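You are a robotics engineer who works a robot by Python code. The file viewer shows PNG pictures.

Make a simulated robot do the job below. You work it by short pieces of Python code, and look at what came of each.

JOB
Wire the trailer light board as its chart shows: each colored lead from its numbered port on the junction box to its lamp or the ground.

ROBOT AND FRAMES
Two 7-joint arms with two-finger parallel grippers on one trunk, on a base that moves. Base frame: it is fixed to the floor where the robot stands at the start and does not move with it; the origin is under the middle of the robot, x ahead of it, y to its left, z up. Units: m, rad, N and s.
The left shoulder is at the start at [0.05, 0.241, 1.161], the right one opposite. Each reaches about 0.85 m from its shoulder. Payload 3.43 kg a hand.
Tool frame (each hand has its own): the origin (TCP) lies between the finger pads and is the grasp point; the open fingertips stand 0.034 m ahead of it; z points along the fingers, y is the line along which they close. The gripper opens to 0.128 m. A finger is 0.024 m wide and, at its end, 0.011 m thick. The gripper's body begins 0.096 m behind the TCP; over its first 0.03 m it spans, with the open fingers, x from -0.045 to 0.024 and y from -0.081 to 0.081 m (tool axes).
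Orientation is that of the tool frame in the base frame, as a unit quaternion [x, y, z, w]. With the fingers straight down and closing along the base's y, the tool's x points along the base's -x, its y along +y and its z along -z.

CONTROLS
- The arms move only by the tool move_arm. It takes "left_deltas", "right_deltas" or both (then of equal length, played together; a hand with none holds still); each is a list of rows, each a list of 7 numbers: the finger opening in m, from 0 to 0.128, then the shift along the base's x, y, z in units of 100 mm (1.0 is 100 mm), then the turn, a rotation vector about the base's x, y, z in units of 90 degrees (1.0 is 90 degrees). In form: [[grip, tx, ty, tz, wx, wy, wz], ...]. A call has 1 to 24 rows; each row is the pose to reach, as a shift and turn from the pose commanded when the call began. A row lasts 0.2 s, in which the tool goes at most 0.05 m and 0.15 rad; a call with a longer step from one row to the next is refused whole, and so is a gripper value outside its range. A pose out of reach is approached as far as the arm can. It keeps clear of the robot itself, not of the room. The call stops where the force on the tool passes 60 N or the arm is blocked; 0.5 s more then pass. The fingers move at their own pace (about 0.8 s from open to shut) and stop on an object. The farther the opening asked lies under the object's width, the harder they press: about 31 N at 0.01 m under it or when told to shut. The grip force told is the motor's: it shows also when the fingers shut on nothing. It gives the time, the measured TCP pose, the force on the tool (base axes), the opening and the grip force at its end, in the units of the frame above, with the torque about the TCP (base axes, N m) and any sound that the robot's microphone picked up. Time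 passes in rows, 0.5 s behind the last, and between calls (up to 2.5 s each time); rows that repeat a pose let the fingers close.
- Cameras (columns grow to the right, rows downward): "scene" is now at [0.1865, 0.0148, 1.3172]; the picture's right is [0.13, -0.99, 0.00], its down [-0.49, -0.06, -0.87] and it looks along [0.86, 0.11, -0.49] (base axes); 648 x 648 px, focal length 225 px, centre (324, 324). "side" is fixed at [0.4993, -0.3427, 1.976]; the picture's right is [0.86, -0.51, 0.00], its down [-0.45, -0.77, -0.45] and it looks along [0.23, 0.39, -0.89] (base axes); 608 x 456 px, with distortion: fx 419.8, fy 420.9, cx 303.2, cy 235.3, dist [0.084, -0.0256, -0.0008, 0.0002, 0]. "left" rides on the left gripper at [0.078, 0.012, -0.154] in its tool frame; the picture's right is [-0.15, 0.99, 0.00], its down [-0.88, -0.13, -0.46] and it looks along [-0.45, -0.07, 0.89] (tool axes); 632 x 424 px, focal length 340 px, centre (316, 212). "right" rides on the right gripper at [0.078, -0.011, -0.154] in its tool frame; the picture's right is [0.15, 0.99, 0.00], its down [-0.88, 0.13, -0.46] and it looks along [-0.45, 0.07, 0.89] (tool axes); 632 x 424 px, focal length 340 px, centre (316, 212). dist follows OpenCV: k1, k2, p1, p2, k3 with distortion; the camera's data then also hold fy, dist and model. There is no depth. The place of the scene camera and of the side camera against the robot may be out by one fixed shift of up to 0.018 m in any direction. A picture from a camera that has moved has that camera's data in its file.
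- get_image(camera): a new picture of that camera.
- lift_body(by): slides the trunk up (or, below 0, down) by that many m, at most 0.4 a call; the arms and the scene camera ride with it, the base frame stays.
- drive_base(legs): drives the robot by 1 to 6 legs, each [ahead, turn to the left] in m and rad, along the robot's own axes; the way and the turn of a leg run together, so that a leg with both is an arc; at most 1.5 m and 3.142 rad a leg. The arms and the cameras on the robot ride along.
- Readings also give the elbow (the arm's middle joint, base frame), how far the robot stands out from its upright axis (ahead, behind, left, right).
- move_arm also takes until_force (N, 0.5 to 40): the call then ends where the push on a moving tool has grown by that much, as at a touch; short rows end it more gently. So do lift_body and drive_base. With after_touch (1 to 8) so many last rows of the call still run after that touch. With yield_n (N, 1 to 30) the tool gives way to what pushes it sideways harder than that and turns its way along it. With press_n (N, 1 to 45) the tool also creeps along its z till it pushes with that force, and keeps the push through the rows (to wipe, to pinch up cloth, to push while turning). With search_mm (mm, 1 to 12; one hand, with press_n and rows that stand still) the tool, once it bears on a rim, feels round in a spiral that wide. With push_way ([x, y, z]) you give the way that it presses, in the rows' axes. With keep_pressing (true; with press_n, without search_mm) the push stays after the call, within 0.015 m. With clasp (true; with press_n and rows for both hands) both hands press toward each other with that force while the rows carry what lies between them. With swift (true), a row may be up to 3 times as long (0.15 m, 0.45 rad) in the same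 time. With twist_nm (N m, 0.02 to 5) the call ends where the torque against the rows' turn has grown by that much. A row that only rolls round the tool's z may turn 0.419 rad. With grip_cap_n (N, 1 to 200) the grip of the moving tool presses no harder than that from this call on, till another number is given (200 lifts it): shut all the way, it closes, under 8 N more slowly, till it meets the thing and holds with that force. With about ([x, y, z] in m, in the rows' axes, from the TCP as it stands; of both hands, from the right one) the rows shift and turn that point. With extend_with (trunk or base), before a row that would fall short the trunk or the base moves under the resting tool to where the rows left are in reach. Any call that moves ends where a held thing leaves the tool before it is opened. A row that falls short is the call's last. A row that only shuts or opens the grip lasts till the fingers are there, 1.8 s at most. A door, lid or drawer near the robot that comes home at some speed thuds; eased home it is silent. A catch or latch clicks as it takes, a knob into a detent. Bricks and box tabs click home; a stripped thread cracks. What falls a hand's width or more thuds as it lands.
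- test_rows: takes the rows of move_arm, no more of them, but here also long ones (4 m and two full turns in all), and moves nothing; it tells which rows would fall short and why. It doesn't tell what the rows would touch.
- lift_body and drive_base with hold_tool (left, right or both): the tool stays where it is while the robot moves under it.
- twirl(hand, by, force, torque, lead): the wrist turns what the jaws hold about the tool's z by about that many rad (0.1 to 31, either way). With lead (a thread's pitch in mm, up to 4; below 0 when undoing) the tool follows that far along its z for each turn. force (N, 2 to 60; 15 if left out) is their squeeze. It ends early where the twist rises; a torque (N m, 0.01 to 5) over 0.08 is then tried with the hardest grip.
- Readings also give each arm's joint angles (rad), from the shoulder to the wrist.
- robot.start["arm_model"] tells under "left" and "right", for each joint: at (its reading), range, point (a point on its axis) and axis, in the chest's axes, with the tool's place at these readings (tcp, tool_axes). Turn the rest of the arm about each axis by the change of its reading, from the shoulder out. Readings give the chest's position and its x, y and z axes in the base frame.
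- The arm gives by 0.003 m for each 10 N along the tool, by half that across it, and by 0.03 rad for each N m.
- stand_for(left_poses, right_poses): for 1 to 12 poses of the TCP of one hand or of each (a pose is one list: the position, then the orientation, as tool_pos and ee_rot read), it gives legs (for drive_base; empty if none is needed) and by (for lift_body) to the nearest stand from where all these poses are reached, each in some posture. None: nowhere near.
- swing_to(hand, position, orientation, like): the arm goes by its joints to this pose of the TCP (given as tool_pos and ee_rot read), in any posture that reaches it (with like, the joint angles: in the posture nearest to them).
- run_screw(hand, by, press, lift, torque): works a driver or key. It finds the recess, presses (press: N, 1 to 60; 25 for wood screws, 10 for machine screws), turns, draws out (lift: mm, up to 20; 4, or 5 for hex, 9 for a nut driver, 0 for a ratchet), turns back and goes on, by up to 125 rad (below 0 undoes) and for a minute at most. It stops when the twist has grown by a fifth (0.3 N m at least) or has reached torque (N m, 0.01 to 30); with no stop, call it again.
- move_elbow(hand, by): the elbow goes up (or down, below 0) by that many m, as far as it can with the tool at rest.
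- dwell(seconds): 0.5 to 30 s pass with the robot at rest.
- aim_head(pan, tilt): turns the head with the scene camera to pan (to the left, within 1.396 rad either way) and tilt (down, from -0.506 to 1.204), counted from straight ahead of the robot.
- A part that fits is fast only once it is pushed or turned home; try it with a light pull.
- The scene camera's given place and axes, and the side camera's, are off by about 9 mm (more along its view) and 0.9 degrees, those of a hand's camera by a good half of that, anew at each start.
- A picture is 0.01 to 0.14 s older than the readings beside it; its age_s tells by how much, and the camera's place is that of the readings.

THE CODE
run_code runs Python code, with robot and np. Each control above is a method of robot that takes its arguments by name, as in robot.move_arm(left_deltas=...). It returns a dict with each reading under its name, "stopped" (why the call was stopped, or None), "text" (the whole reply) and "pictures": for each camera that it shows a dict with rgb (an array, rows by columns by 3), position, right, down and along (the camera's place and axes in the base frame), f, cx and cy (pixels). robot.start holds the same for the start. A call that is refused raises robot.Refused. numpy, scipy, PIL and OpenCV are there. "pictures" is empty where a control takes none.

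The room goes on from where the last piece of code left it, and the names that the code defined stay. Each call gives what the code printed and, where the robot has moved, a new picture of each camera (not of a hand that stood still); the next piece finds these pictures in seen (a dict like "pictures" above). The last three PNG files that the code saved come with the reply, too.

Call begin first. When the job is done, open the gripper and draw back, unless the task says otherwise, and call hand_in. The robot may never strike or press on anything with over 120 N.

Request:
begin()

```text
The code runs in /workdir/runs/start0.
time_s: 0.0
left_tool_pos: [0.351, 0.1228, 1.3202]
left_ee_rot: [0.0, 1.0, 0.0, 0.001]
left_contact_force: [-0.7, 0.7, 0.4]
left_ft_torque: [0.04, 0.0, -0.01]
left_grip_width: 0.1281
left_grasp_force: 0.0
left_joint angles: [2.616, 0.387, -1.782, 1.293, -0.665, 2.011, -2.129]
left_elbow: [0.2007, 0.3379, 1.4175]
right_tool_pos: [0.3903, -0.2039, 1.3519]
right_ee_rot: [0.0, 1.0, 0.001, -0.001]
right_contact_force: [0.2, 0.0, -0.3]
right_ft_torque: [0.01, -0.02, -0.01]
right_grip_width: 0.1279
right_grasp_force: 0.1
right_joint angles: [2.847, 0.291, -2.41, 1.051, -0.454, 2.011, -2.665]
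right_elbow: [0.1528, -0.3175, 1.4464]
trunk travel left (down, up): [-0.332, 0.069]
robot x, y, heading: [0.0037, -0.0007, 0.001]
stands out: [0.437, 0.28, 0.409, 0.39]
chest position: [0.0002, -0.0001, 1.1608]
chest axes: [[1.0, 0.0, 0.0], [0.0, 1.0, 0.0], [0.0, 0.0, 1.0]]
head pan, tilt: [0.126, 0.515]
at 0 s; pictures: scene, right, left, side
```

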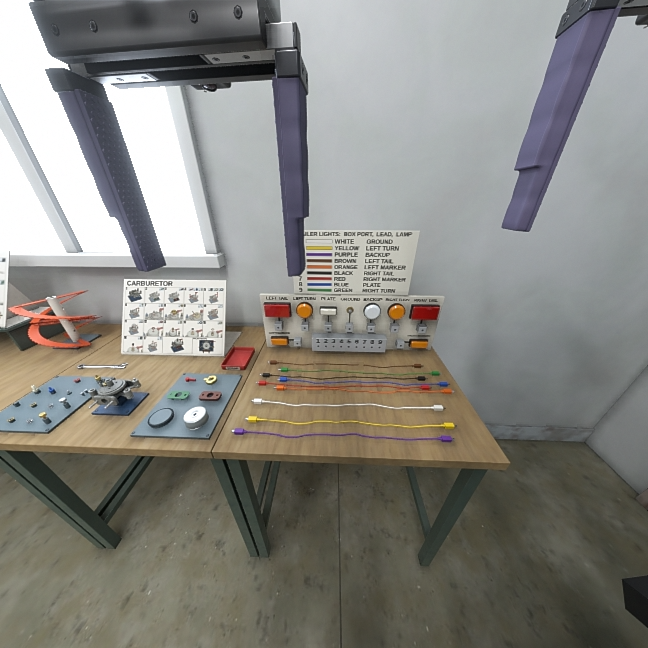

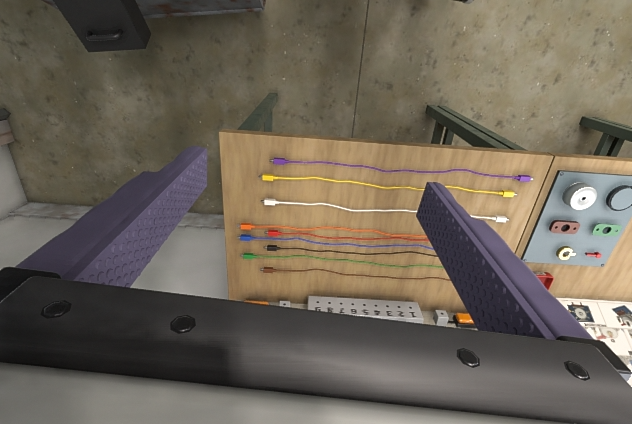

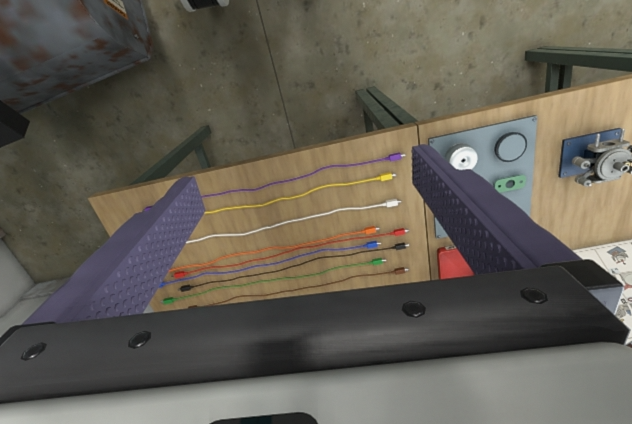

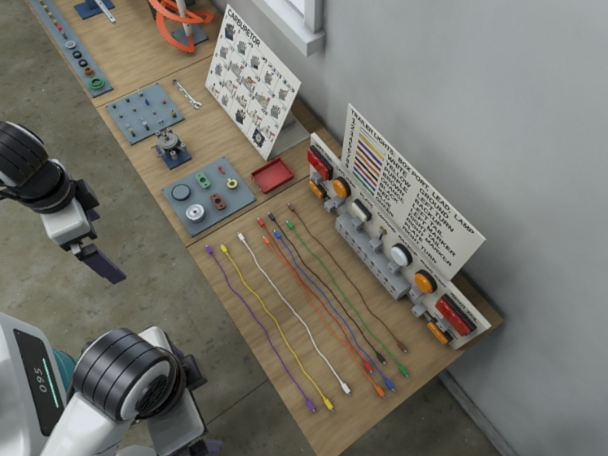

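```python
import os, json
from PIL import Image
print(robot.start.keys())
for k,v in robot.start.items():
    if k not in ('pictures',): print(k, v if k!='text' else '')
for c,p in robot.start['pictures'].items():
    print(c,{k:(v if k!='rgb' else v.shape) for k,v in p.items()})
im=Image.fromarray(robot.start['pictures']['scene']['rgb'])
im.crop((240,215,480,465)).resize((1200,1250),Image.LANCZOS).save('a.png')
im=Image.fromarray(robot.start['pictures']['side']['rgb'])
im.crop((190,90,510,430)).resize((1280,1360),Image.LANCZOS).save('b.png')
print(os.listdir('.'))
```

```text
dict_keys(['stopped', 'text', 'time_s', 'left_tool_pos', 'left_ee_rot', 'left_contact_force', 'left_ft_torque', 'left_grip_width', 'left_grasp_force', 'left_joint angles', 'left_elbow', 'right_tool_pos', 'right_ee_rot', 'right_contact_force', 'right_ft_torque', 'right_grip_width', 'right_grasp_force', 'right_joint angles', 'right_elbow', 'trunk travel left (down, up)', 'robot x, y, heading', 'stands out', 'chest position', 'chest axes', 'head pan, tilt', 'pictures', 'arm_model'])
stopped None
text 
time_s 0.0
left_tool_pos [0.351, 0.1228, 1.3202]
left_ee_rot [0.0, 1.0, 0.0, 0.001]
left_contact_force [-0.7, 0.7, 0.4]
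left_ft_torque [0.04, 0.0, -0.01]
left_grip_width 0.1281
left_grasp_force 0.0
left_joint angles [2.616, 0.387, -1.782, 1.293, -0.665, 2.011, -2.129]
left_elbow [0.2007, 0.3379, 1.4175]
right_tool_pos [0.3903, -0.2039, 1.3519]
right_ee_rot [0.0, 1.0, 0.001, -0.001]
right_contact_force [0.2, 0.0, -0.3]
right_ft_torque [0.01, -0.02, -0.01]
right_grip_width 0.1279
right_grasp_force 0.1
right_joint angles [2.847, 0.291, -2.41, 1.051, -0.454, 2.011, -2.665]
right_elbow [0.1528, -0.3175, 1.4464]
trunk travel left (down, up) [-0.332, 0.069]
robot x, y, heading [0.0037, -0.0007, 0.001]
stands out [0.437, 0.28, 0.409, 0.39]
chest position [0.0002, -0.0001, 1.1608]
chest axes [[1.0, 0.0, 0.0], [0.0, 1.0, 0.0], [0.0, 0.0, 1.0]]
head pan, tilt [0.126, 0.515]
arm_model {'left': {'at': [2.61625, 0.38781, -1.78198, 1.29364, -0.66567, 2.00992, -2.12913], 'range': [[-1.15192, 2.96706], [-0.40143, 2.56563], [-2.56563, 2.56563], [0.03491, 2.51327], [-2.86234, 2.86234], [-2.00713, 2.00713], [-3.00197, 3.00197]], 'point': [[0.05, 0.1768, 0.0], [0.05, 0.2412, 0.0], [0.0932, 0.2763, 0.0745], [0.2013, 0.3403, 0.2526], [0.2543, 0.2788, 0.3077], [0.3521, 0.1223, 0.3945], [0.3521, 0.1223, 0.3395]], 'axis': [[0.0, -1.0, 0.0], [-0.8651, 0.0, 0.5016], [-0.4643, -0.3781, -0.8009], [0.8062, 0.194, -0.559], [-0.4798, 0.7672, -0.4257], [0.8479, 0.5302, -0.0002], [-0.0002, 0.0006, 1.0]], 'slides': [False, False, False, False, False, False, False], 'tcp': [0.3522, 0.1222, 0.1585], 'tool_axes': [[-1.0, -0.0004, -0.0002], [-0.0004, 1.0, -0.0006], [0.0002, -0.0006, -1.0]]}, 'right': {'at': [2.84698, 0.29077, -2.4103, 1.05156, -0.45431, 2.00992, -2.66512], 'range': [[-1.15192, 2.96706], [-0.40143, 2.56563], [-2.56563, 2.56563], [0.03491, 2.51327], [-2.86234, 2.86234], [-2.00713, 2.00713], [-3.00197, 3.00197]],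 'point': [[0.05, -0.1767, 0.0], [0.05, -0.2411, 0.0], [0.0759, -0.2678, 0.0853], [0.1516, -0.3172, 0.2835], [0.2261, -0.2889, 0.3407], [0.3902, -0.2046, 0.4276], [0.3903, -0.2045, 0.3726]], 'axis': [[0.0, -1.0, 0.0], [0.9569, 0.0, -0.2904], [0.2782, -0.2867, 0.9167], [-0.577, 0.7131, 0.3981], [0.8047, 0.4132, 0.4263], [-0.4573, 0.8893, 0.0013], [0.0005, 0.0017, -1.0]], 'slides': [False, False, False, False, False, False, False], 'tcp': [0.3904, -0.2042, 0.1916], 'tool_axes': [[-1.0, 0.0016, -0.0005], [0.0016, 1.0, 0.0017], [0.0005, 0.0017, -1.0]]}}
scene {'position': array([0.1865, 0.0148, 1.3172]), 'right': array([ 0.1253, -0.9921,  0.    ]), 'down': array([-0.488 , -0.0616, -0.8706]), 'along': array([ 0.8638,  0.1091, -0.4919]), 'f': 225.2, 'cx': 324.0, 'cy': 324.0, 'age_s': 0.029, 'rgb': (648, 648, 3)}
right {'position': array([ 0.3122, -0.2163,  1.508 ]), 'right': array([-1.461e-01,  9.893e-01,  7.000e-04]), 'down': array([0.8801, 0.1297, 0.4568]), 'along': array([ 0.4517,  0.0674, -0.8896]), 'f': 339.9, 'cx': 316.0, 'cy': 212.0, 'age_s': 0.039, 'rgb': (424, 632, 3)}
left {'position': array([0.2747, 0.1347, 1.474 ]), 'right': array([ 1.462e-01,  9.893e-01, -7.000e-04]), 'down': array([ 0.8808, -0.1298,  0.4554]), 'along': array([ 0.4504, -0.0672, -0.8903]), 'f': 339.9, 'cx': 316.0, 'cy': 212.0, 'age_s': 0.055, 'rgb': (424, 632, 3)}
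side {'position': array([ 0.4993, -0.3427,  1.976 ]), 'right': array([ 0.8619, -0.5071,  0.    ]), 'down': array([-0.453 , -0.7699, -0.4495]), 'along': array([ 0.228 ,  0.3874, -0.8933]), 'f': 419.8, 'cx': 303.2, 'cy': 235.3, 'fy': 420.9, 'dist': array([ 0.084 , -0.0256, -0.0008,  0.0002,  0.    ]), 'model': 'radial', 'age_s': 0.033, 'rgb': (456, 608, 3)}
['now.json', '.link', '.new', 'a.png', '.mark', '.shown', 'printed.txt', 'pics', 'b.png']
at 0 s; pictures: a.png, b.png
```

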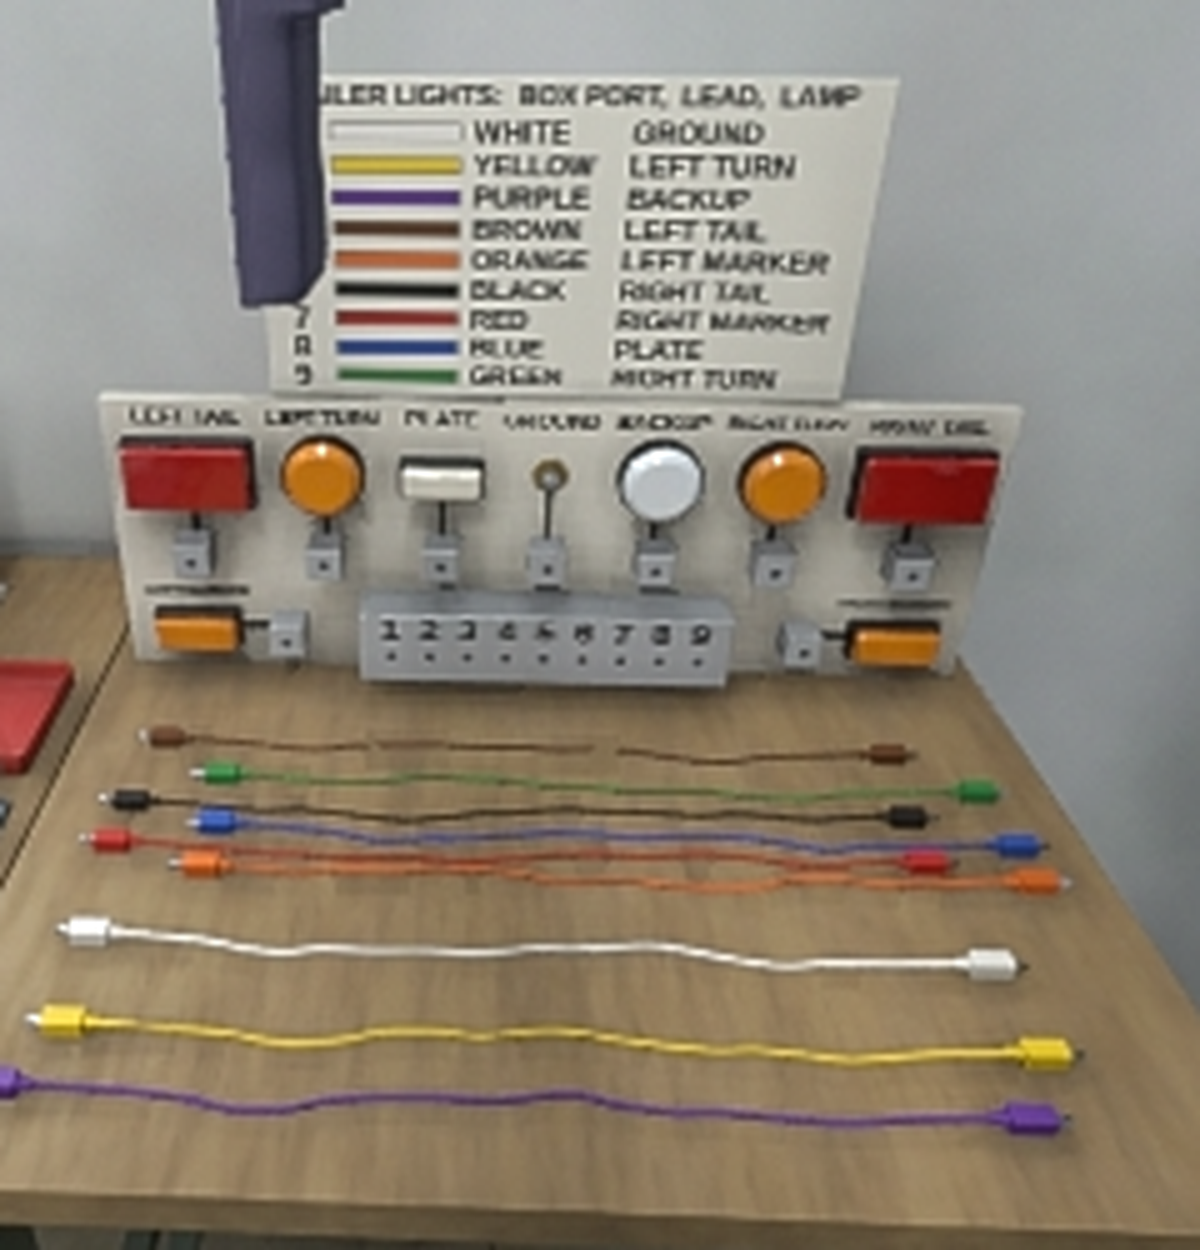

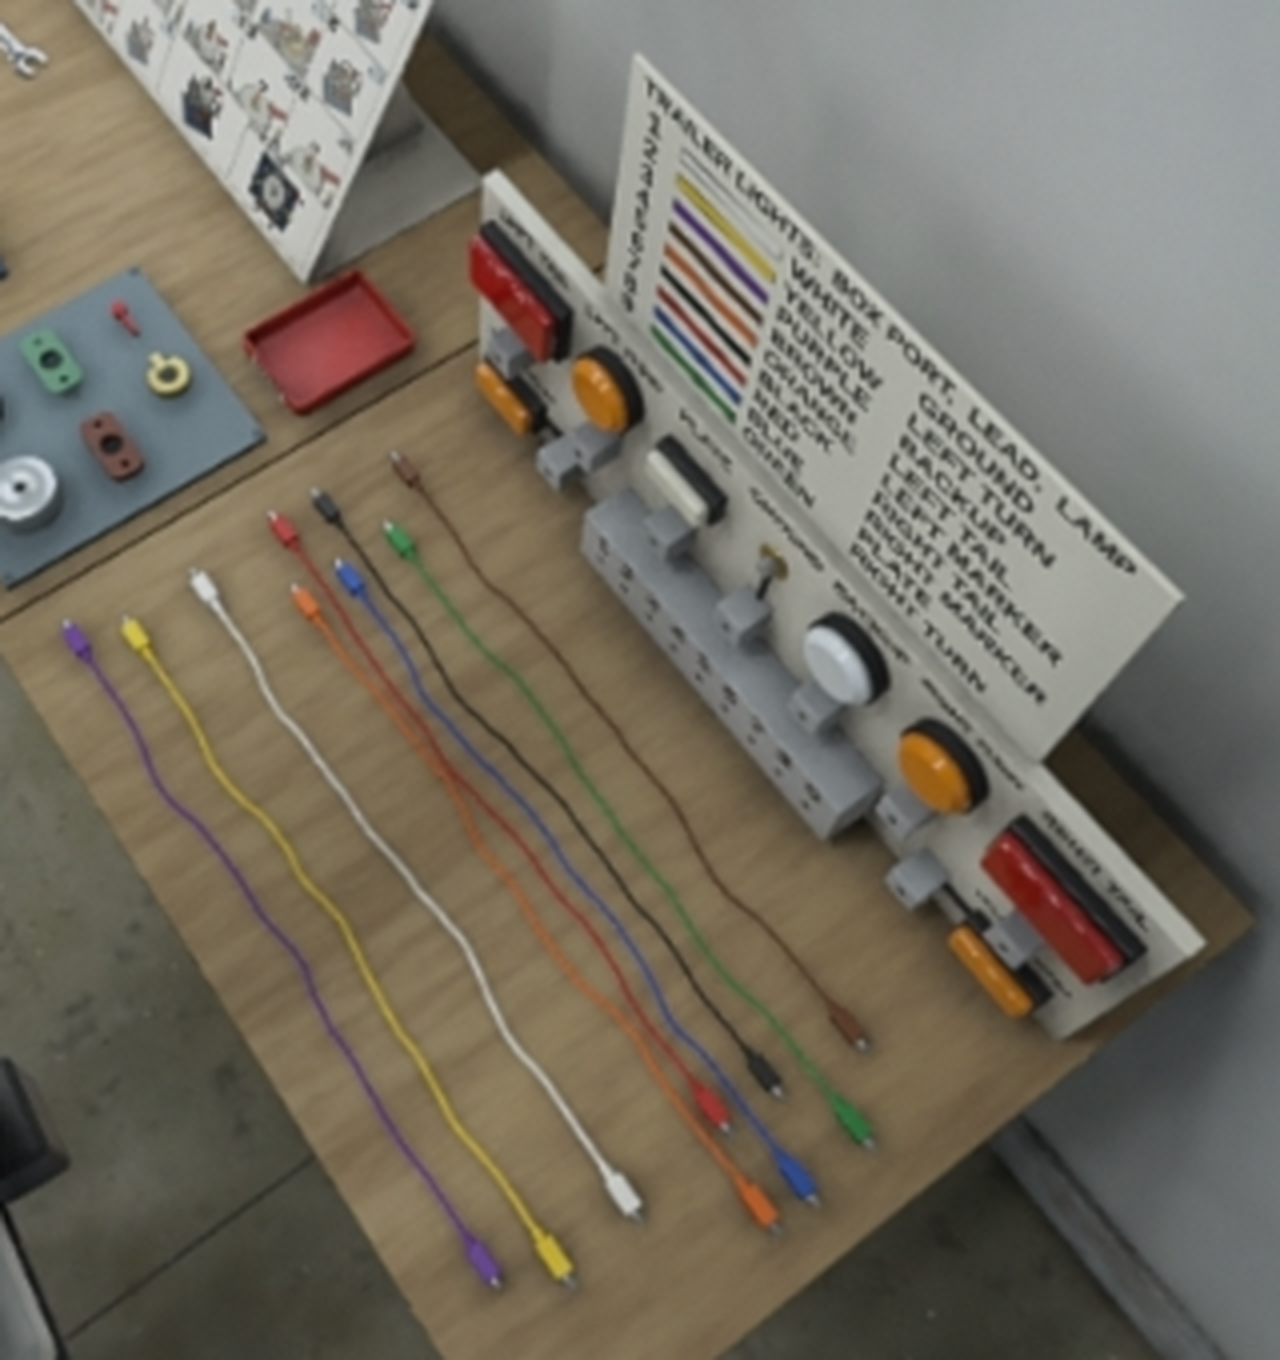

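```python
import cv2
from scipy.spatial.transform import Rotation as R
np.set_printoptions(precision=4,suppress=True,linewidth=160)
def ray(p,u,v):
    fx=p['f']; fy=p.get('fy',fx)
    if 'dist' in p:
        K=np.array([[fx,0,p['cx']],[0,fy,p['cy']],[0,0,1]])
        x,y=cv2.undistortPoints(np.array([[[u,v]]],float),K,np.array(p['dist'],float))[0,0]
    else:
        x,y=(u-p['cx'])/fx,(v-p['cy'])/fy
    d=np.array(p['along'])+x*np.array(p['right'])+y*np.array(p['down'])
    return np.array(p['position'],float),d/np.linalg.norm(d)
def proj(p,X):
    X=np.array(X,float); d=X-np.array(p['position'])
    z=d@np.array(p['along']); x=d@np.array(p['right'])/z; y=d@np.array(p['down'])/z
    if 'dist' in p:
        k1,k2,p1,p2,k3=p['dist']; r2=x*x+y*y; s=1+k1*r2+k2*r2*r2+k3*r2**3
        x,y=x*s+2*p1*x*y+p2*(r2+2*x*x), y*s+p1*(r2+2*y*y)+2*p2*x*y
    return np.array([p['cx']+p['f']*x,p['cy']+p.get('fy',p['f'])*y])
def tri(obs):
    A=np.zeros((3,3));b=np.zeros(3)
    for p,u,v in obs:
        o,d=ray(p,u,v);M=np.eye(3)-np.outer(d,d);A+=M;b+=M@o
    X=np.linalg.solve(A,b)
    return X,[np.round(proj(p,X)-[u,v],1) for p,u,v in obs]
def hit(p,u,v,z=None,x=None):
    o,d=ray(p,u,v)
    t=(z-o[2])/d[2] if z is not None else (x-o[0])/d[0]
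    return o+t*d
P0=robot.start['pictures']
def sc(a,b): return (P0['scene'],240+a/5,215+b/5)
def sd(a,b): return (P0['side'],190+a/4,90+b/4)
print('purple R',tri([sc(1033,1117),sd(483,1260),(P0['right'],279,161)]))
print('yellow R',tri([sc(1045,1053),sd(553,1255),(P0['right'],267,178)]))
print('white R',tri([sc(992,964),sd(622,1193),(P0['right'],270,202)]))
print('white L',tri([sc(88,930),sd(203,586),(P0['right'],502,218.5),(P0['left'],392,203.5)]))
print('yellow L',tri([sc(62,1020),sd(135,635),(P0['right'],509,194),(P0['left'],387,177)]))
print('brown L',tri([sc(167,737),sd(404,470),(P0['left'],400,270)]))
print('brown R',tri([sc(888,754),sd(848,1028),(P0['right'],268,270)]))
print('port1',tri([sc(391,657),sd(595,560)]))
print('port9',tri([sc(698,662),sd(800,810)]))
print('LT sock',tri([sc(191,562),sd(497,360)]))
print('gnd',tri([sc(548,569),sd(730,625)]))
print('board TL',tri([sc(102,394),sd(487,178)]))
print('board TR',tri([sc(1022,408),sd(1197,950)]))
print('chart TR',tri([sc(899,80),sd(1180,598)]))
print('table corner',tri([(P0['scene'],510,463),(P0['right'],219,131),(P0['left'],88,198)]))
```

```text
purple R (array([ 0.5726, -0.2586,  0.7781]), [array([3.9, 3.5]), array([ 0.2, -2.2]), array([1.2, 2.2])])
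yellow R (array([ 0.6155, -0.2802,  0.7759]), [array([4. , 2.7]), array([ 0.9, -2.1]), array([2.2, 1.2])])
white R (array([ 0.6757, -0.2701,  0.7746]), [array([3.2, 2.1]), array([ 0.5, -2.4]), array([1.3, 0.8])])
white L (array([0.621 , 0.2608, 0.8049]), [array([ 1.1, -1.7]), array([-2.2,  0.9]), array([-4.2, -1.2]), array([4.4, 1.1])])
yellow L (array([0.5577, 0.2506, 0.8069]), [array([ 1. , -1.3]), array([-2.5,  0.4]), array([-4.2, -1.4]), array([3.5, 1.9])])
brown L (array([0.816 , 0.2764, 0.7853]), [array([ 1.8, -0.7]), array([-0.3,  1.8]), array([4.1, 0.1])])
brown R (array([ 0.8753, -0.258 ,  0.7689]), [array([2.7, 0.8]), array([ 0.7, -2.7]), array([ 1.6, -1. ])])
port1 (array([0.9045, 0.1267, 0.8047]), [array([0.4, 0.2]), array([-0.2, -0.6])])
port9 (array([ 0.9252, -0.1163,  0.8038]), [array([1.6, 0.9]), array([-0.4, -2.4])])
LT sock (array([0.9071, 0.2829, 0.8788]), [array([0.2, 0.1]), array([-0.1, -0.2])])
gnd (array([0.937 , 0.007 , 0.8737]), [array([0.9, 0.5]), array([-0.3, -1.3])])
board TL (array([0.9365, 0.3495, 1.003 ]), [array([-0.3, -0.2]), array([0.3, 0.4])])
board TR (array([ 1.0045, -0.3351,  0.9952]), [array([2.1, 0.9]), array([-0.5, -3.4])])
chart TR (array([ 1.0007, -0.1997,  1.2188]), [array([1.6, 0.7]), array([-0.7, -2.7])])
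table corner (array([ 0.5121, -0.3807,  0.8077]), [array([13.6,  3.4]), array([3.9, 1. ]), array([8.4, 1.3])])
at 0 s; pictures: none, as the robot has not moved
```

```python
print('leg R',hit(P0['scene'],425,564,z=0),'leg L',hit(P0['scene'],262,556,z=0))
r=robot.aim_head(pan=0,tilt=1.1)
print(r['text'])
def q_of(yaw,pitch,flip=False):
    # tool z points along yaw, pitched down by pitch (deg); flip: camera on top/front side
    a=np.radians(pitch);w=np.radians(yaw)
    z=np.array([np.cos(a)*np.cos(w),np.cos(a)*np.sin(w),-np.sin(a)])
    y=np.array([-np.sin(w),np.cos(w),0])
    if flip:y=-y
    x=np.cross(y,z)
    return R.from_matrix(np.c_[x,y,z])
for fl in (False,True):
  for pit in (45,60):
    L=[list([0.87,y,z])+list(q_of(0,pit,fl).as_quat()) for y,z in ((0.13,0.83),(-0.0,0.83),(0.28,0.9))]
    Rr=[list([0.88,y,z])+list(q_of(0,pit,fl).as_quat()) for y,z in ((-0.12,0.83),(0.0,0.83),(-0.28,0.9))]
    print(fl,pit,robot.stand_for(left_poses=L,right_poses=Rr))
```

```text
leg R [ 0.5575 -0.3577  0.    ] leg L [0.4962 0.3171 0.    ]
time_s: 1.4
left_tool_pos: [0.351, 0.1228, 1.3202]
left_ee_rot: [0.0, 1.0, 0.0, 0.001]
left_contact_force: [0.1, 1.2, -0.1]
left_ft_torque: [0.01, 0.01, 0.0]
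left_grip_width: 0.1281
left_grasp_force: 0.1
left_joint angles: [2.616, 0.387, -1.782, 1.293, -0.665, 2.011, -2.129]
left_elbow: [0.2007, 0.3379, 1.4175]
right_tool_pos: [0.3903, -0.2039, 1.3519]
right_ee_rot: [0.0, 1.0, 0.001, -0.001]
right_contact_force: [0.3, 0.2, 0.3]
right_ft_torque: [0.04, 0.01, 0.04]
right_grip_width: 0.1279
right_grasp_force: 0.1
right_joint angles: [2.847, 0.291, -2.41, 1.051, -0.454, 2.011, -2.665]
right_elbow: [0.1528, -0.3175, 1.4464]
trunk travel left (down, up): [-0.332, 0.069]
robot x, y, heading: [0.0037, -0.0007, 0.001]
stands out: [0.437, 0.28, 0.409, 0.39]
chest position: [0.0002, -0.0001, 1.1608]
chest axes: [[1.0, 0.0, 0.0], [0.0, 1.0, 0.0], [0.0, 0.0, 1.0]]
head pan, tilt: [0.0, 1.101]
False 45 {'stopped': None, 'text': 'legs: [[0.3, 0.0]]\nby: 0.0', 'legs': [[0.3, 0.0]], 'by': 0.0, 'pictures': {}}
False 60 {'stopped': None, 'text': 'legs: [[0.3, 0.0]]\nby: 0.0', 'legs': [[0.3, 0.0]], 'by': 0.0, 'pictures': {}}
True 45 {'stopped': None, 'text': 'legs: [[0.3, 0.0]]\nby: 0.0', 'legs': [[0.3, 0.0]], 'by': 0.0, 'pictures': {}}
True 60 {'stopped': None, 'text': 'legs: [[0.3, 0.0]]\nby: 0.0', 'legs': [[0.3, 0.0]], 'by': 0.0, 'pictures': {}}
at 1 s; pictures: scene, side
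```

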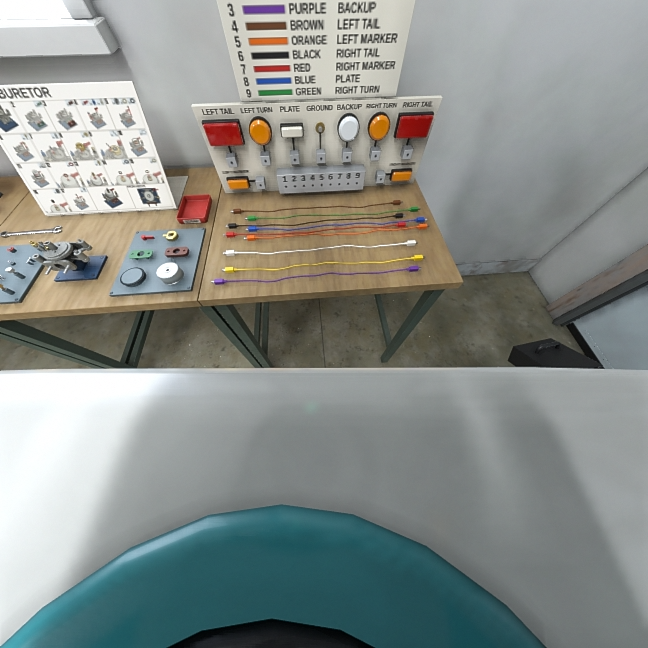

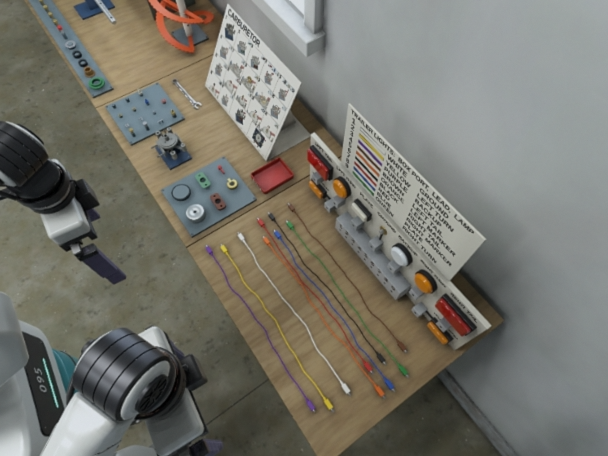

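```python
import time, pickle
AM=robot.start['arm_model']
S={'r':r}
def upd(r):
    if 'left_tool_pos' in r: S['r']=r
    return r
def pose(h,r=None):
    r=r or S['r']; return np.array(r[h+'_tool_pos'],float),R.from_quat(r[h+'_ee_rot'])
def fk(h,q,all=False):
    m=AM[h]; Rm=np.eye(3); t=np.zeros(3); pts=[];axs=[]
    for i in range(7):
        p=np.array(m['point'][i]);a=np.array(m['axis'][i]);a=a/np.linalg.norm(a)
        pts.append(Rm@p+t);axs.append(Rm@a)
        Ri=R.from_rotvec(a*(q[i]-m['at'][i])).as_matrix()
        t=Rm@(p-Ri@p)+t; Rm=Rm@Ri
    T=Rm@np.array(m['tcp'])+t; A=Rm@np.array(m['tool_axes']).T
    return (T,A,np.array(pts),np.array(axs)) if all else (T,A)
for h in ('left','right'):
    T,A,pts,axs=fk(h,r[h+'_joint angles'],True); print(T+r['chest position'],np.linalg.norm(pts[3]-pts[1]),np.linalg.norm(pts[5]-pts[3]),np.linalg.norm(T-pts[5]))
    print(fk(h,np.zeros(7),True))
print(hit(P0['left'],205,8,z=0.1))
def rows_to(p0,R0,p1,R1,grip,step=0.04,astep=0.12,nmin=1):
    dp=np.array(p1)-p0; rv=(R1*R0.inv()).as_rotvec()
    n=int(max(nmin,np.ceil(np.linalg.norm(dp)/step),np.ceil(np.linalg.norm(rv)/astep)))
    return [[grip]+list(dp*(i/n)*10)+list(rv*(i/n)/(np.pi/2)) for i in range(1,n+1)]
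p,Rr=pose('left')
rows=rows_to(p,Rr,[0.36,0.2,1.1],q_of(0,110),0.128)
print(robot.test_rows(left_deltas=rows)['text'])
p,Rr=pose('right')
rows=rows_to(p,Rr,[0.36,-0.2,1.1],q_of(0,110),0.128)
print(robot.test_rows(right_deltas=rows)['text'])
```

```text
[0.3522 0.122  1.3193] 0.3106754898536682 0.30066634501203576 0.23600004237408942
(array([ 0.0501,  0.2411, -0.846 ]), array([[-1.    ,  0.    , -0.0001],
       [ 0.    ,  1.    , -0.0002],
       [ 0.0001, -0.0002, -1.    ]]), array([[ 0.05  ,  0.1768,  0.    ],
       [ 0.05  ,  0.2412,  0.    ],
       [ 0.05  ,  0.2411, -0.093 ],
       [ 0.0699,  0.2411, -0.31  ],
       [ 0.05  ,  0.2411, -0.4061],
       [ 0.05  ,  0.2411, -0.61  ],
       [ 0.05  ,  0.2411, -0.665 ]]), array([[ 0.    , -1.    ,  0.    ],
       [ 1.    ,  0.    , -0.0001],
       [ 0.    ,  0.0001,  1.    ],
       [ 0.0001, -1.    ,  0.0001],
       [ 0.0001,  0.0001,  1.    ],
       [ 0.0001, -1.    ,  0.0001],
       [ 0.0001,  0.0002,  1.    ]]))
[ 0.3904 -0.2044  1.3526] 0.3106219884661904 0.3006219056585926 0.23600042372811791
(array([ 0.0499, -0.2411, -0.8459]), array([[-1.    ,  0.    ,  0.    ],
       [ 0.    ,  1.    , -0.0001],
       [-0.    , -0.0001, -1.    ]]), array([[ 0.05  , -0.1767,  0.    ],
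       [ 0.05  , -0.2411,  0.    ],
       [ 0.05  , -0.2411, -0.0931],
       [ 0.07  , -0.2411, -0.31  ],
       [ 0.0499, -0.2411, -0.406 ],
       [ 0.05  , -0.2412, -0.6099],
       [ 0.0499, -0.2411, -0.6649]]), array([[ 0.    , -1.    ,  0.    ],
       [-1.    ,  0.    ,  0.    ],
       [-0.    , -0.    , -1.    ],
       [ 0.0001, -1.    ,  0.    ],
       [-0.    , -0.0001, -1.    ],
       [ 0.    , -1.    ,  0.0001],
       [ 0.    , -0.0001, -1.    ]]))
[ 0.1259 -0.2342  0.1   ]
every row is in reach
every row is in reach
at 1 s; pictures: scene, side
```

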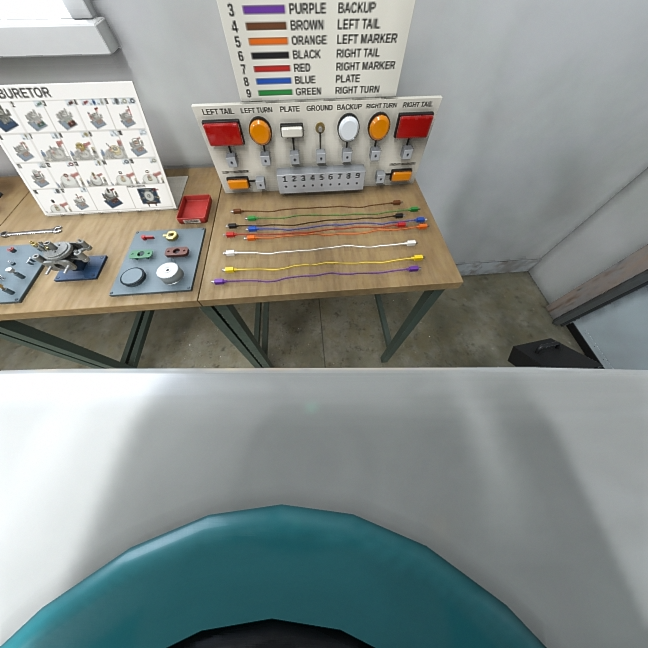

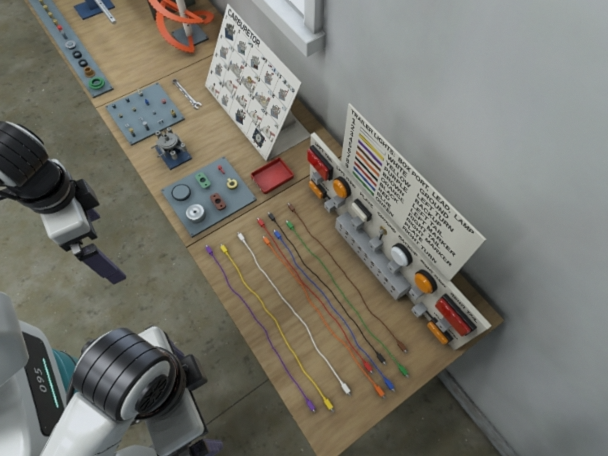

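```python
G={'left':0.128,'right':0.128}
def brief(r,hs=('left','right')):
    s='t=%.1f stopped=%s'%(r['time_s'],r['stopped'])
    for h in hs:
        s+='\n %s p=%s F=%s w=%.4f gf=%.1f q=%s el=%s'%(h,r[h+'_tool_pos'],r[h+'_contact_force'],r[h+'_grip_width'],r[h+'_grasp_force'],r[h+'_joint angles'],r[h+'_elbow'])
    for k in r:
        if 'sound' in k or 'heard' in k: s+='\n %s: %s'%(k,r[k])
    print(s)
def go(left=None,right=None,step=0.04,astep=0.12,hold=0,**kw):
    tg={h:t for h,t in (('left',left),('right',right)) if t is not None}
    while True:
        n=1
        for h,t in tg.items():
            p,Rr=pose(h); n=max(n,len(rows_to(p,Rr,t[0],t[1],0,step,astep)))
        a={}
        for h,t in tg.items():
            p,Rr=pose(h)
            if len(t)>2: G[h]=t[2]
            rows=rows_to(p,Rr,t[0],t[1],G[h],step,astep,n)
            if n+hold<=24: rows=rows+[rows[-1]]*hold
            a[h+'_deltas']=[[float(x) for x in w] for w in rows[:24]]
        r=upd(robot.move_arm(**a,**kw))
        if n<=24 or r['stopped']: return r
r=go(left=([0.37,0.22,1.1],q_of(0,112)),right=([0.37,-0.22,1.1],q_of(0,112)))
print(r['text'])
```

```text
time_s: 3.3
left_tool_pos: [0.3702, 0.2194, 1.0987]
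left_ee_rot: [0.002, 0.982, -0.001, -0.191]
left_contact_force: [-0.2, 0.0, -0.3]
left_ft_torque: [0.0, -0.01, 0.02]
left_grip_width: 0.1281
left_grasp_force: 0.0
left_joint angles: [2.239, 0.724, -1.991, 1.676, -0.791, 1.824, -2.26]
left_elbow: [0.246, 0.4336, 1.3062]
right_tool_pos: [0.3697, -0.2191, 1.1014]
right_ee_rot: [-0.001, 0.982, -0.002, -0.189]
right_contact_force: [0.5, 0.2, -0.4]
right_ft_torque: [0.02, -0.02, 0.01]
right_grip_width: 0.1279
right_grasp_force: 0.0
right_joint angles: [2.419, 0.637, -2.248, 1.672, -0.67, 1.723, -2.377]
right_elbow: [0.227, -0.412, 1.3479]
left joints allow a turn about the tool's z of: [0.873, -5.585]
right joints allow a turn about the tool's z of: [5.585, -0.873]
trunk travel left (down, up): [-0.332, 0.069]
robot x, y, heading: [0.0036, -0.0007, 0.001]
stands out: [0.516, 0.28, 0.505, 0.487]
chest position: [-0.0001, -0.0002, 1.1612]
chest axes: [[1.0, 0.0, 0.0002], [0.0, 1.0, 0.0001], [-0.0002, -0.0001, 1.0]]
head pan, tilt: [0.0, 1.101]
at 3 s; pictures: scene, right, left, side
```

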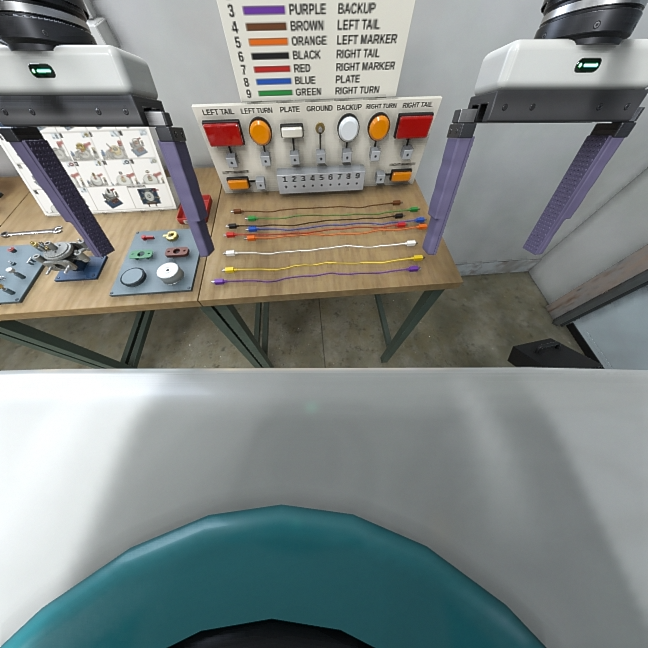

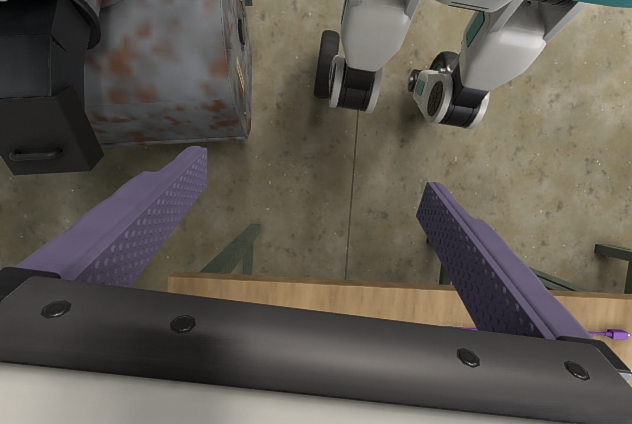

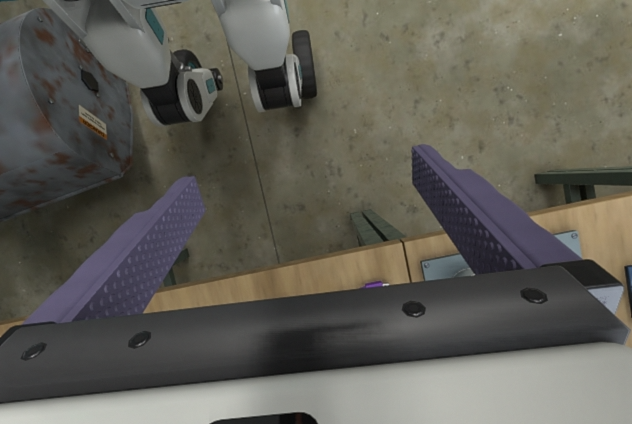

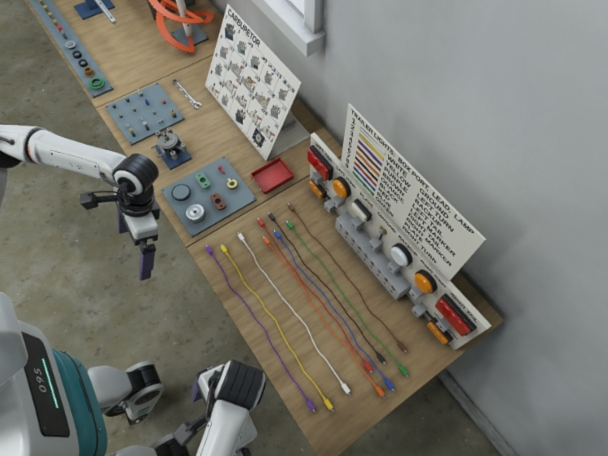

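```python
Lp,Rp=seen['left'],seen['right']
print('knee R',tri([(Rp,352,108),(Lp,168,122)]))
print('knee L',tri([(Rp,455,127),(Lp,277,108)]))
print('wheel R',hit(Rp,320,97,z=0.1),'wheel L',hit(Lp,312,97,z=0.1))
print('box handle',tri([(Rp,35,154),(seen['scene'],548,345)]))
print('box corner',tri([(Rp,105,155),(seen['scene'],514,346)]))
print('tank',tri([(Rp,250,135),(Lp,130,170)]))
print('table edge', hit(Rp,168,277,z=0.78),hit(Lp,402,240,z=0.78))
```

```text
knee R (array([ 0.1766, -0.1319,  0.4922]), [array([ 0.4, -2. ]), array([0.5, 2. ])])
knee L (array([0.1792, 0.1196, 0.4718]), [array([ 0.6, -2. ]), array([0.3, 2.2])])
wheel R [ 0.0743 -0.1958  0.1   ] wheel L [0.0718 0.1895 0.1   ]
box handle (array([ 0.3861, -0.6821,  0.6366]), [array([10.4,  7.4]), array([8.4, 2.4])])
box corner (array([ 0.3705, -0.549 ,  0.6669]), [array([8.4, 7.3]), array([7.2, 2.7])])
tank (array([ 0.2442, -0.388 ,  0.2549]), [array([ 0.2, -1.5]), array([0.3, 1.4])])
table edge [ 0.522  -0.3994  0.78  ] [0.4551 0.3147 0.78  ]
at 3 s; pictures: none, as the robot has not moved
```

```python
r=go(left=([0.36,0.24,1.12],q_of(0,85)),right=([0.36,-0.24,1.12],q_of(0,85)))
r=upd(robot.drive_base(legs=[[0,-0.16],[0.24,0],[0,0.25]]))
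print(r['text'])
r=upd(robot.aim_head(pan=0,tilt=0.75))
```

```text
time_s: 7.9
left_tool_pos: [0.3888, 0.1923, 1.1203]
left_ee_rot: [0.063, 0.997, -0.005, 0.044]
left_contact_force: [0.0, 0.0, -0.7]
left_ft_torque: [0.0, -0.01, -0.01]
left_grip_width: 0.1281
left_grasp_force: 0.1
left_joint angles: [2.475, 0.967, -1.943, 2.054, -1.031, 1.649, -2.115]
left_elbow: [0.2347, 0.4608, 1.3052]
right_tool_pos: [0.3283, -0.2846, 1.1201]
right_ee_rot: [0.063, 0.997, -0.001, 0.043]
right_contact_force: [0.6, 0.1, -1.1]
right_ft_torque: [0.0, 0.03, -0.02]
right_grip_width: 0.1279
right_grasp_force: 0.0
right_joint angles: [2.59, 0.941, -2.086, 2.056, -0.993, 1.587, -2.162]
right_elbow: [0.0962, -0.499, 1.3241]
trunk travel left (down, up): [-0.332, 0.069]
robot x, y, heading: [0.0027, 0.0002, -0.126]
stands out: [0.397, 0.28, 0.553, 0.551]
chest position: [0.0001, -0.0005, 1.1608]
chest axes: [[0.9919, -0.1269, 0.0], [0.1269, 0.9919, 0.0], [0.0, 0.0, 1.0]]
head pan, tilt: [0.0, 1.101]
stops so far: 1
stopped in leg 1: the robot was blocked (the scanner: something stands in an arm's way); the commanded pose is now the measured one
at 9 s; pictures: scene, right, left, side
```

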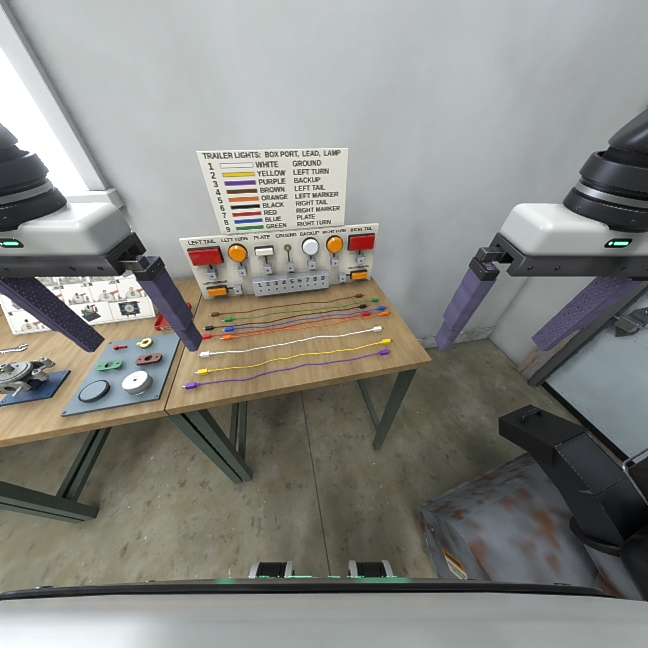

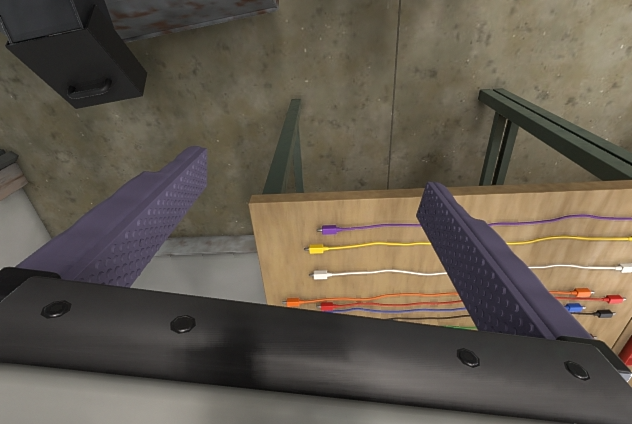

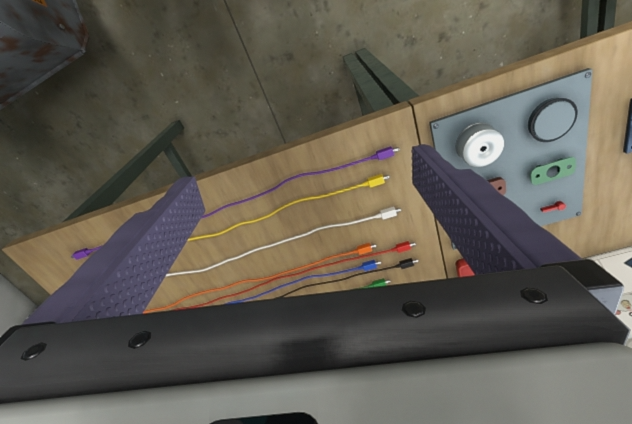

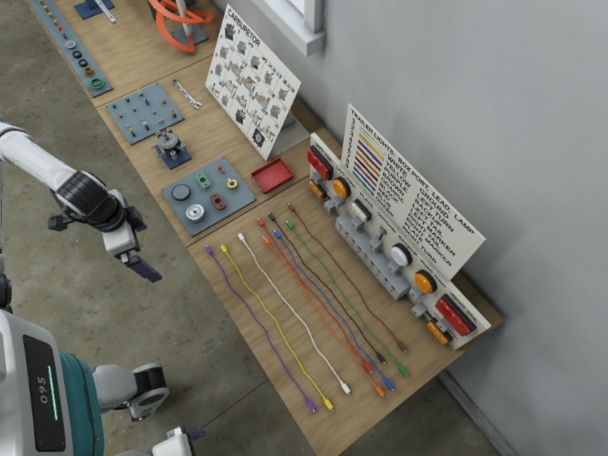

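```python
r=upd(robot.aim_head(pan=-1.35,tilt=0.3))
a=robot.get_image(camera='scene')['pictures']['scene']; PR=a
Image.fromarray(a['rgb']).resize((972,972),Image.LANCZOS).save('a.png')
r=upd(robot.aim_head(pan=1.35,tilt=0.3))
a=robot.get_image(camera='scene')['pictures']['scene']; PL=a
Image.fromarray(a['rgb']).resize((972,972),Image.LANCZOS).save('b.png')
r=upd(robot.aim_head(pan=-0.8,tilt=0.4))
```

```text
at 16 s; pictures: scene, side, a.png, b.png
```

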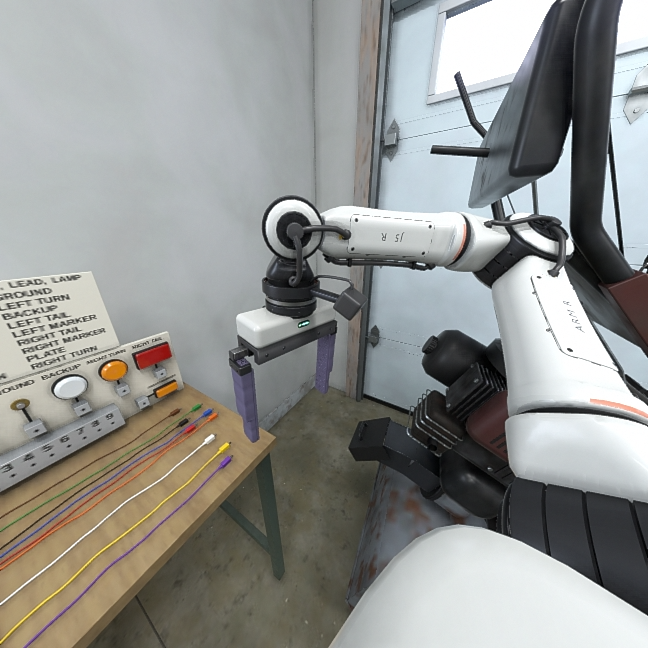

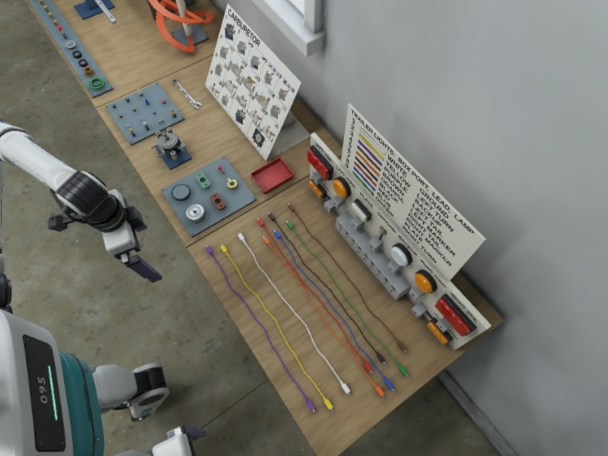

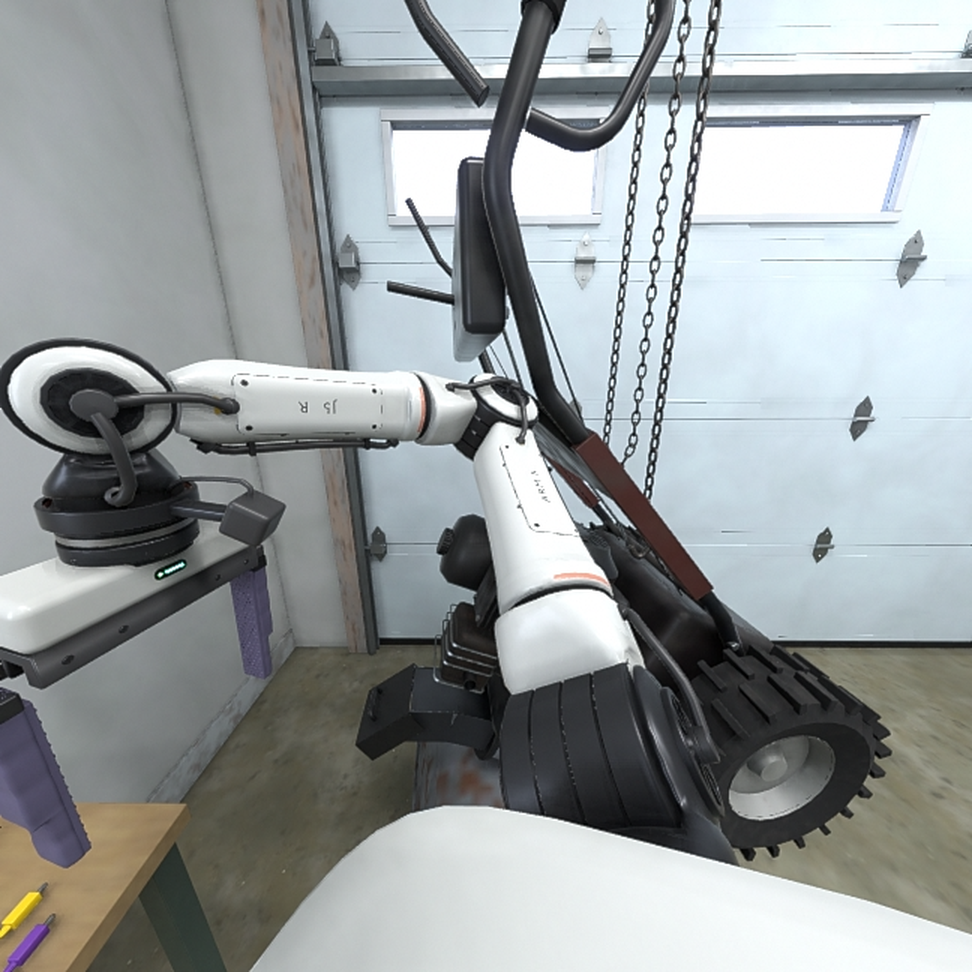

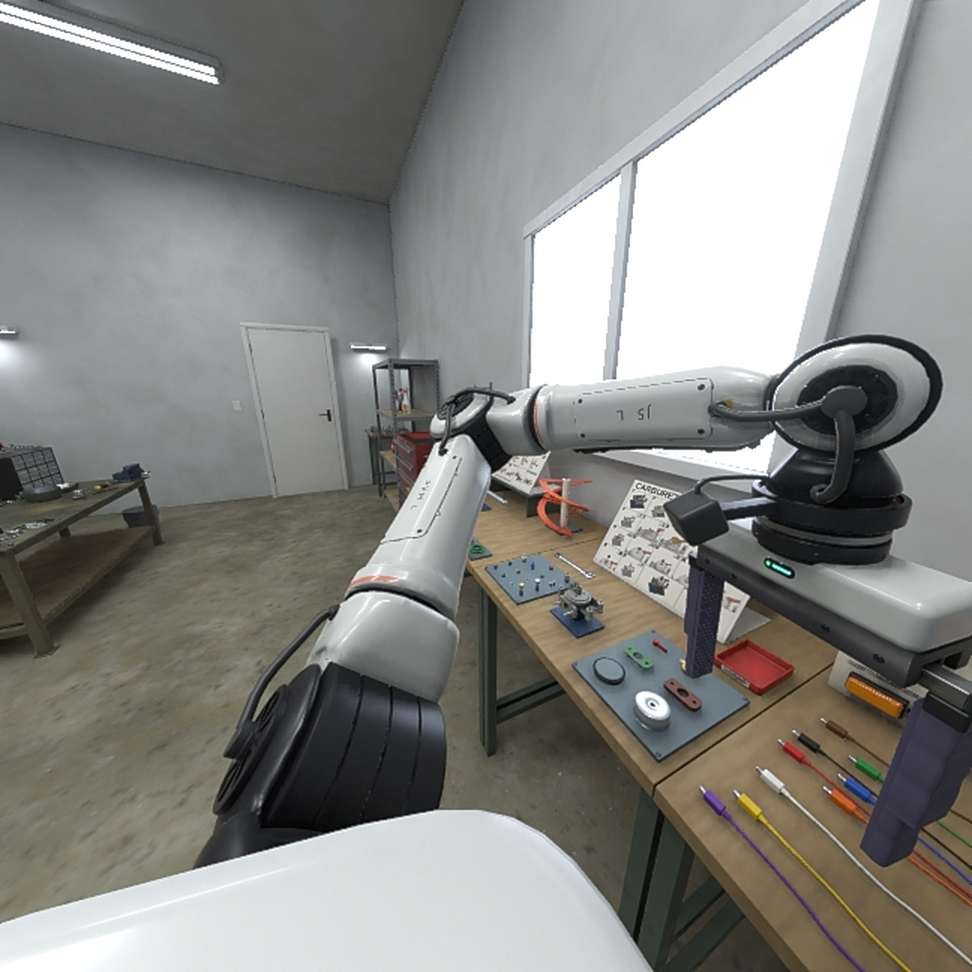

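```python
s=seen['scene']; print(s['position'],PR['position'])
for n,a,b in [('lever tip',(388,288),(431,150)),('lever2 tip',(409,200),(457,73)),('panel low far',(455,358),(470,206)),('panel low near',(470,332),(513,175)),('lever root',(455,298),(489,152))]:
    print(n,tri([(PR,a[0]/1.5,a[1]/1.5),(s,*b)]))
```

```text
[ 0.142  -0.1057  1.3301] [ 0.0813 -0.131   1.3422]
lever tip (array([ 0.3683, -0.9194,  1.5345]), [array([-0.3, -1. ]), array([0.1, 1.2])])
lever2 tip (array([ 0.4244, -1.3053,  1.8566]), [array([-0.3, -1.2]), array([-0. ,  1.5])])
panel low far (array([ 0.2657, -1.1304,  1.404 ]), [array([0., 0.]), array([-0. , -0.1])])
panel low near (array([ 0.1547, -0.6487,  1.4106]), [array([-0.2, -1. ]), array([-0.1,  1.3])])
lever root (array([ 0.2264, -0.9352,  1.5135]), [array([-0. , -0.2]), array([-0. ,  0.2])])
at 16 s; pictures: none, as the robot has not moved
```

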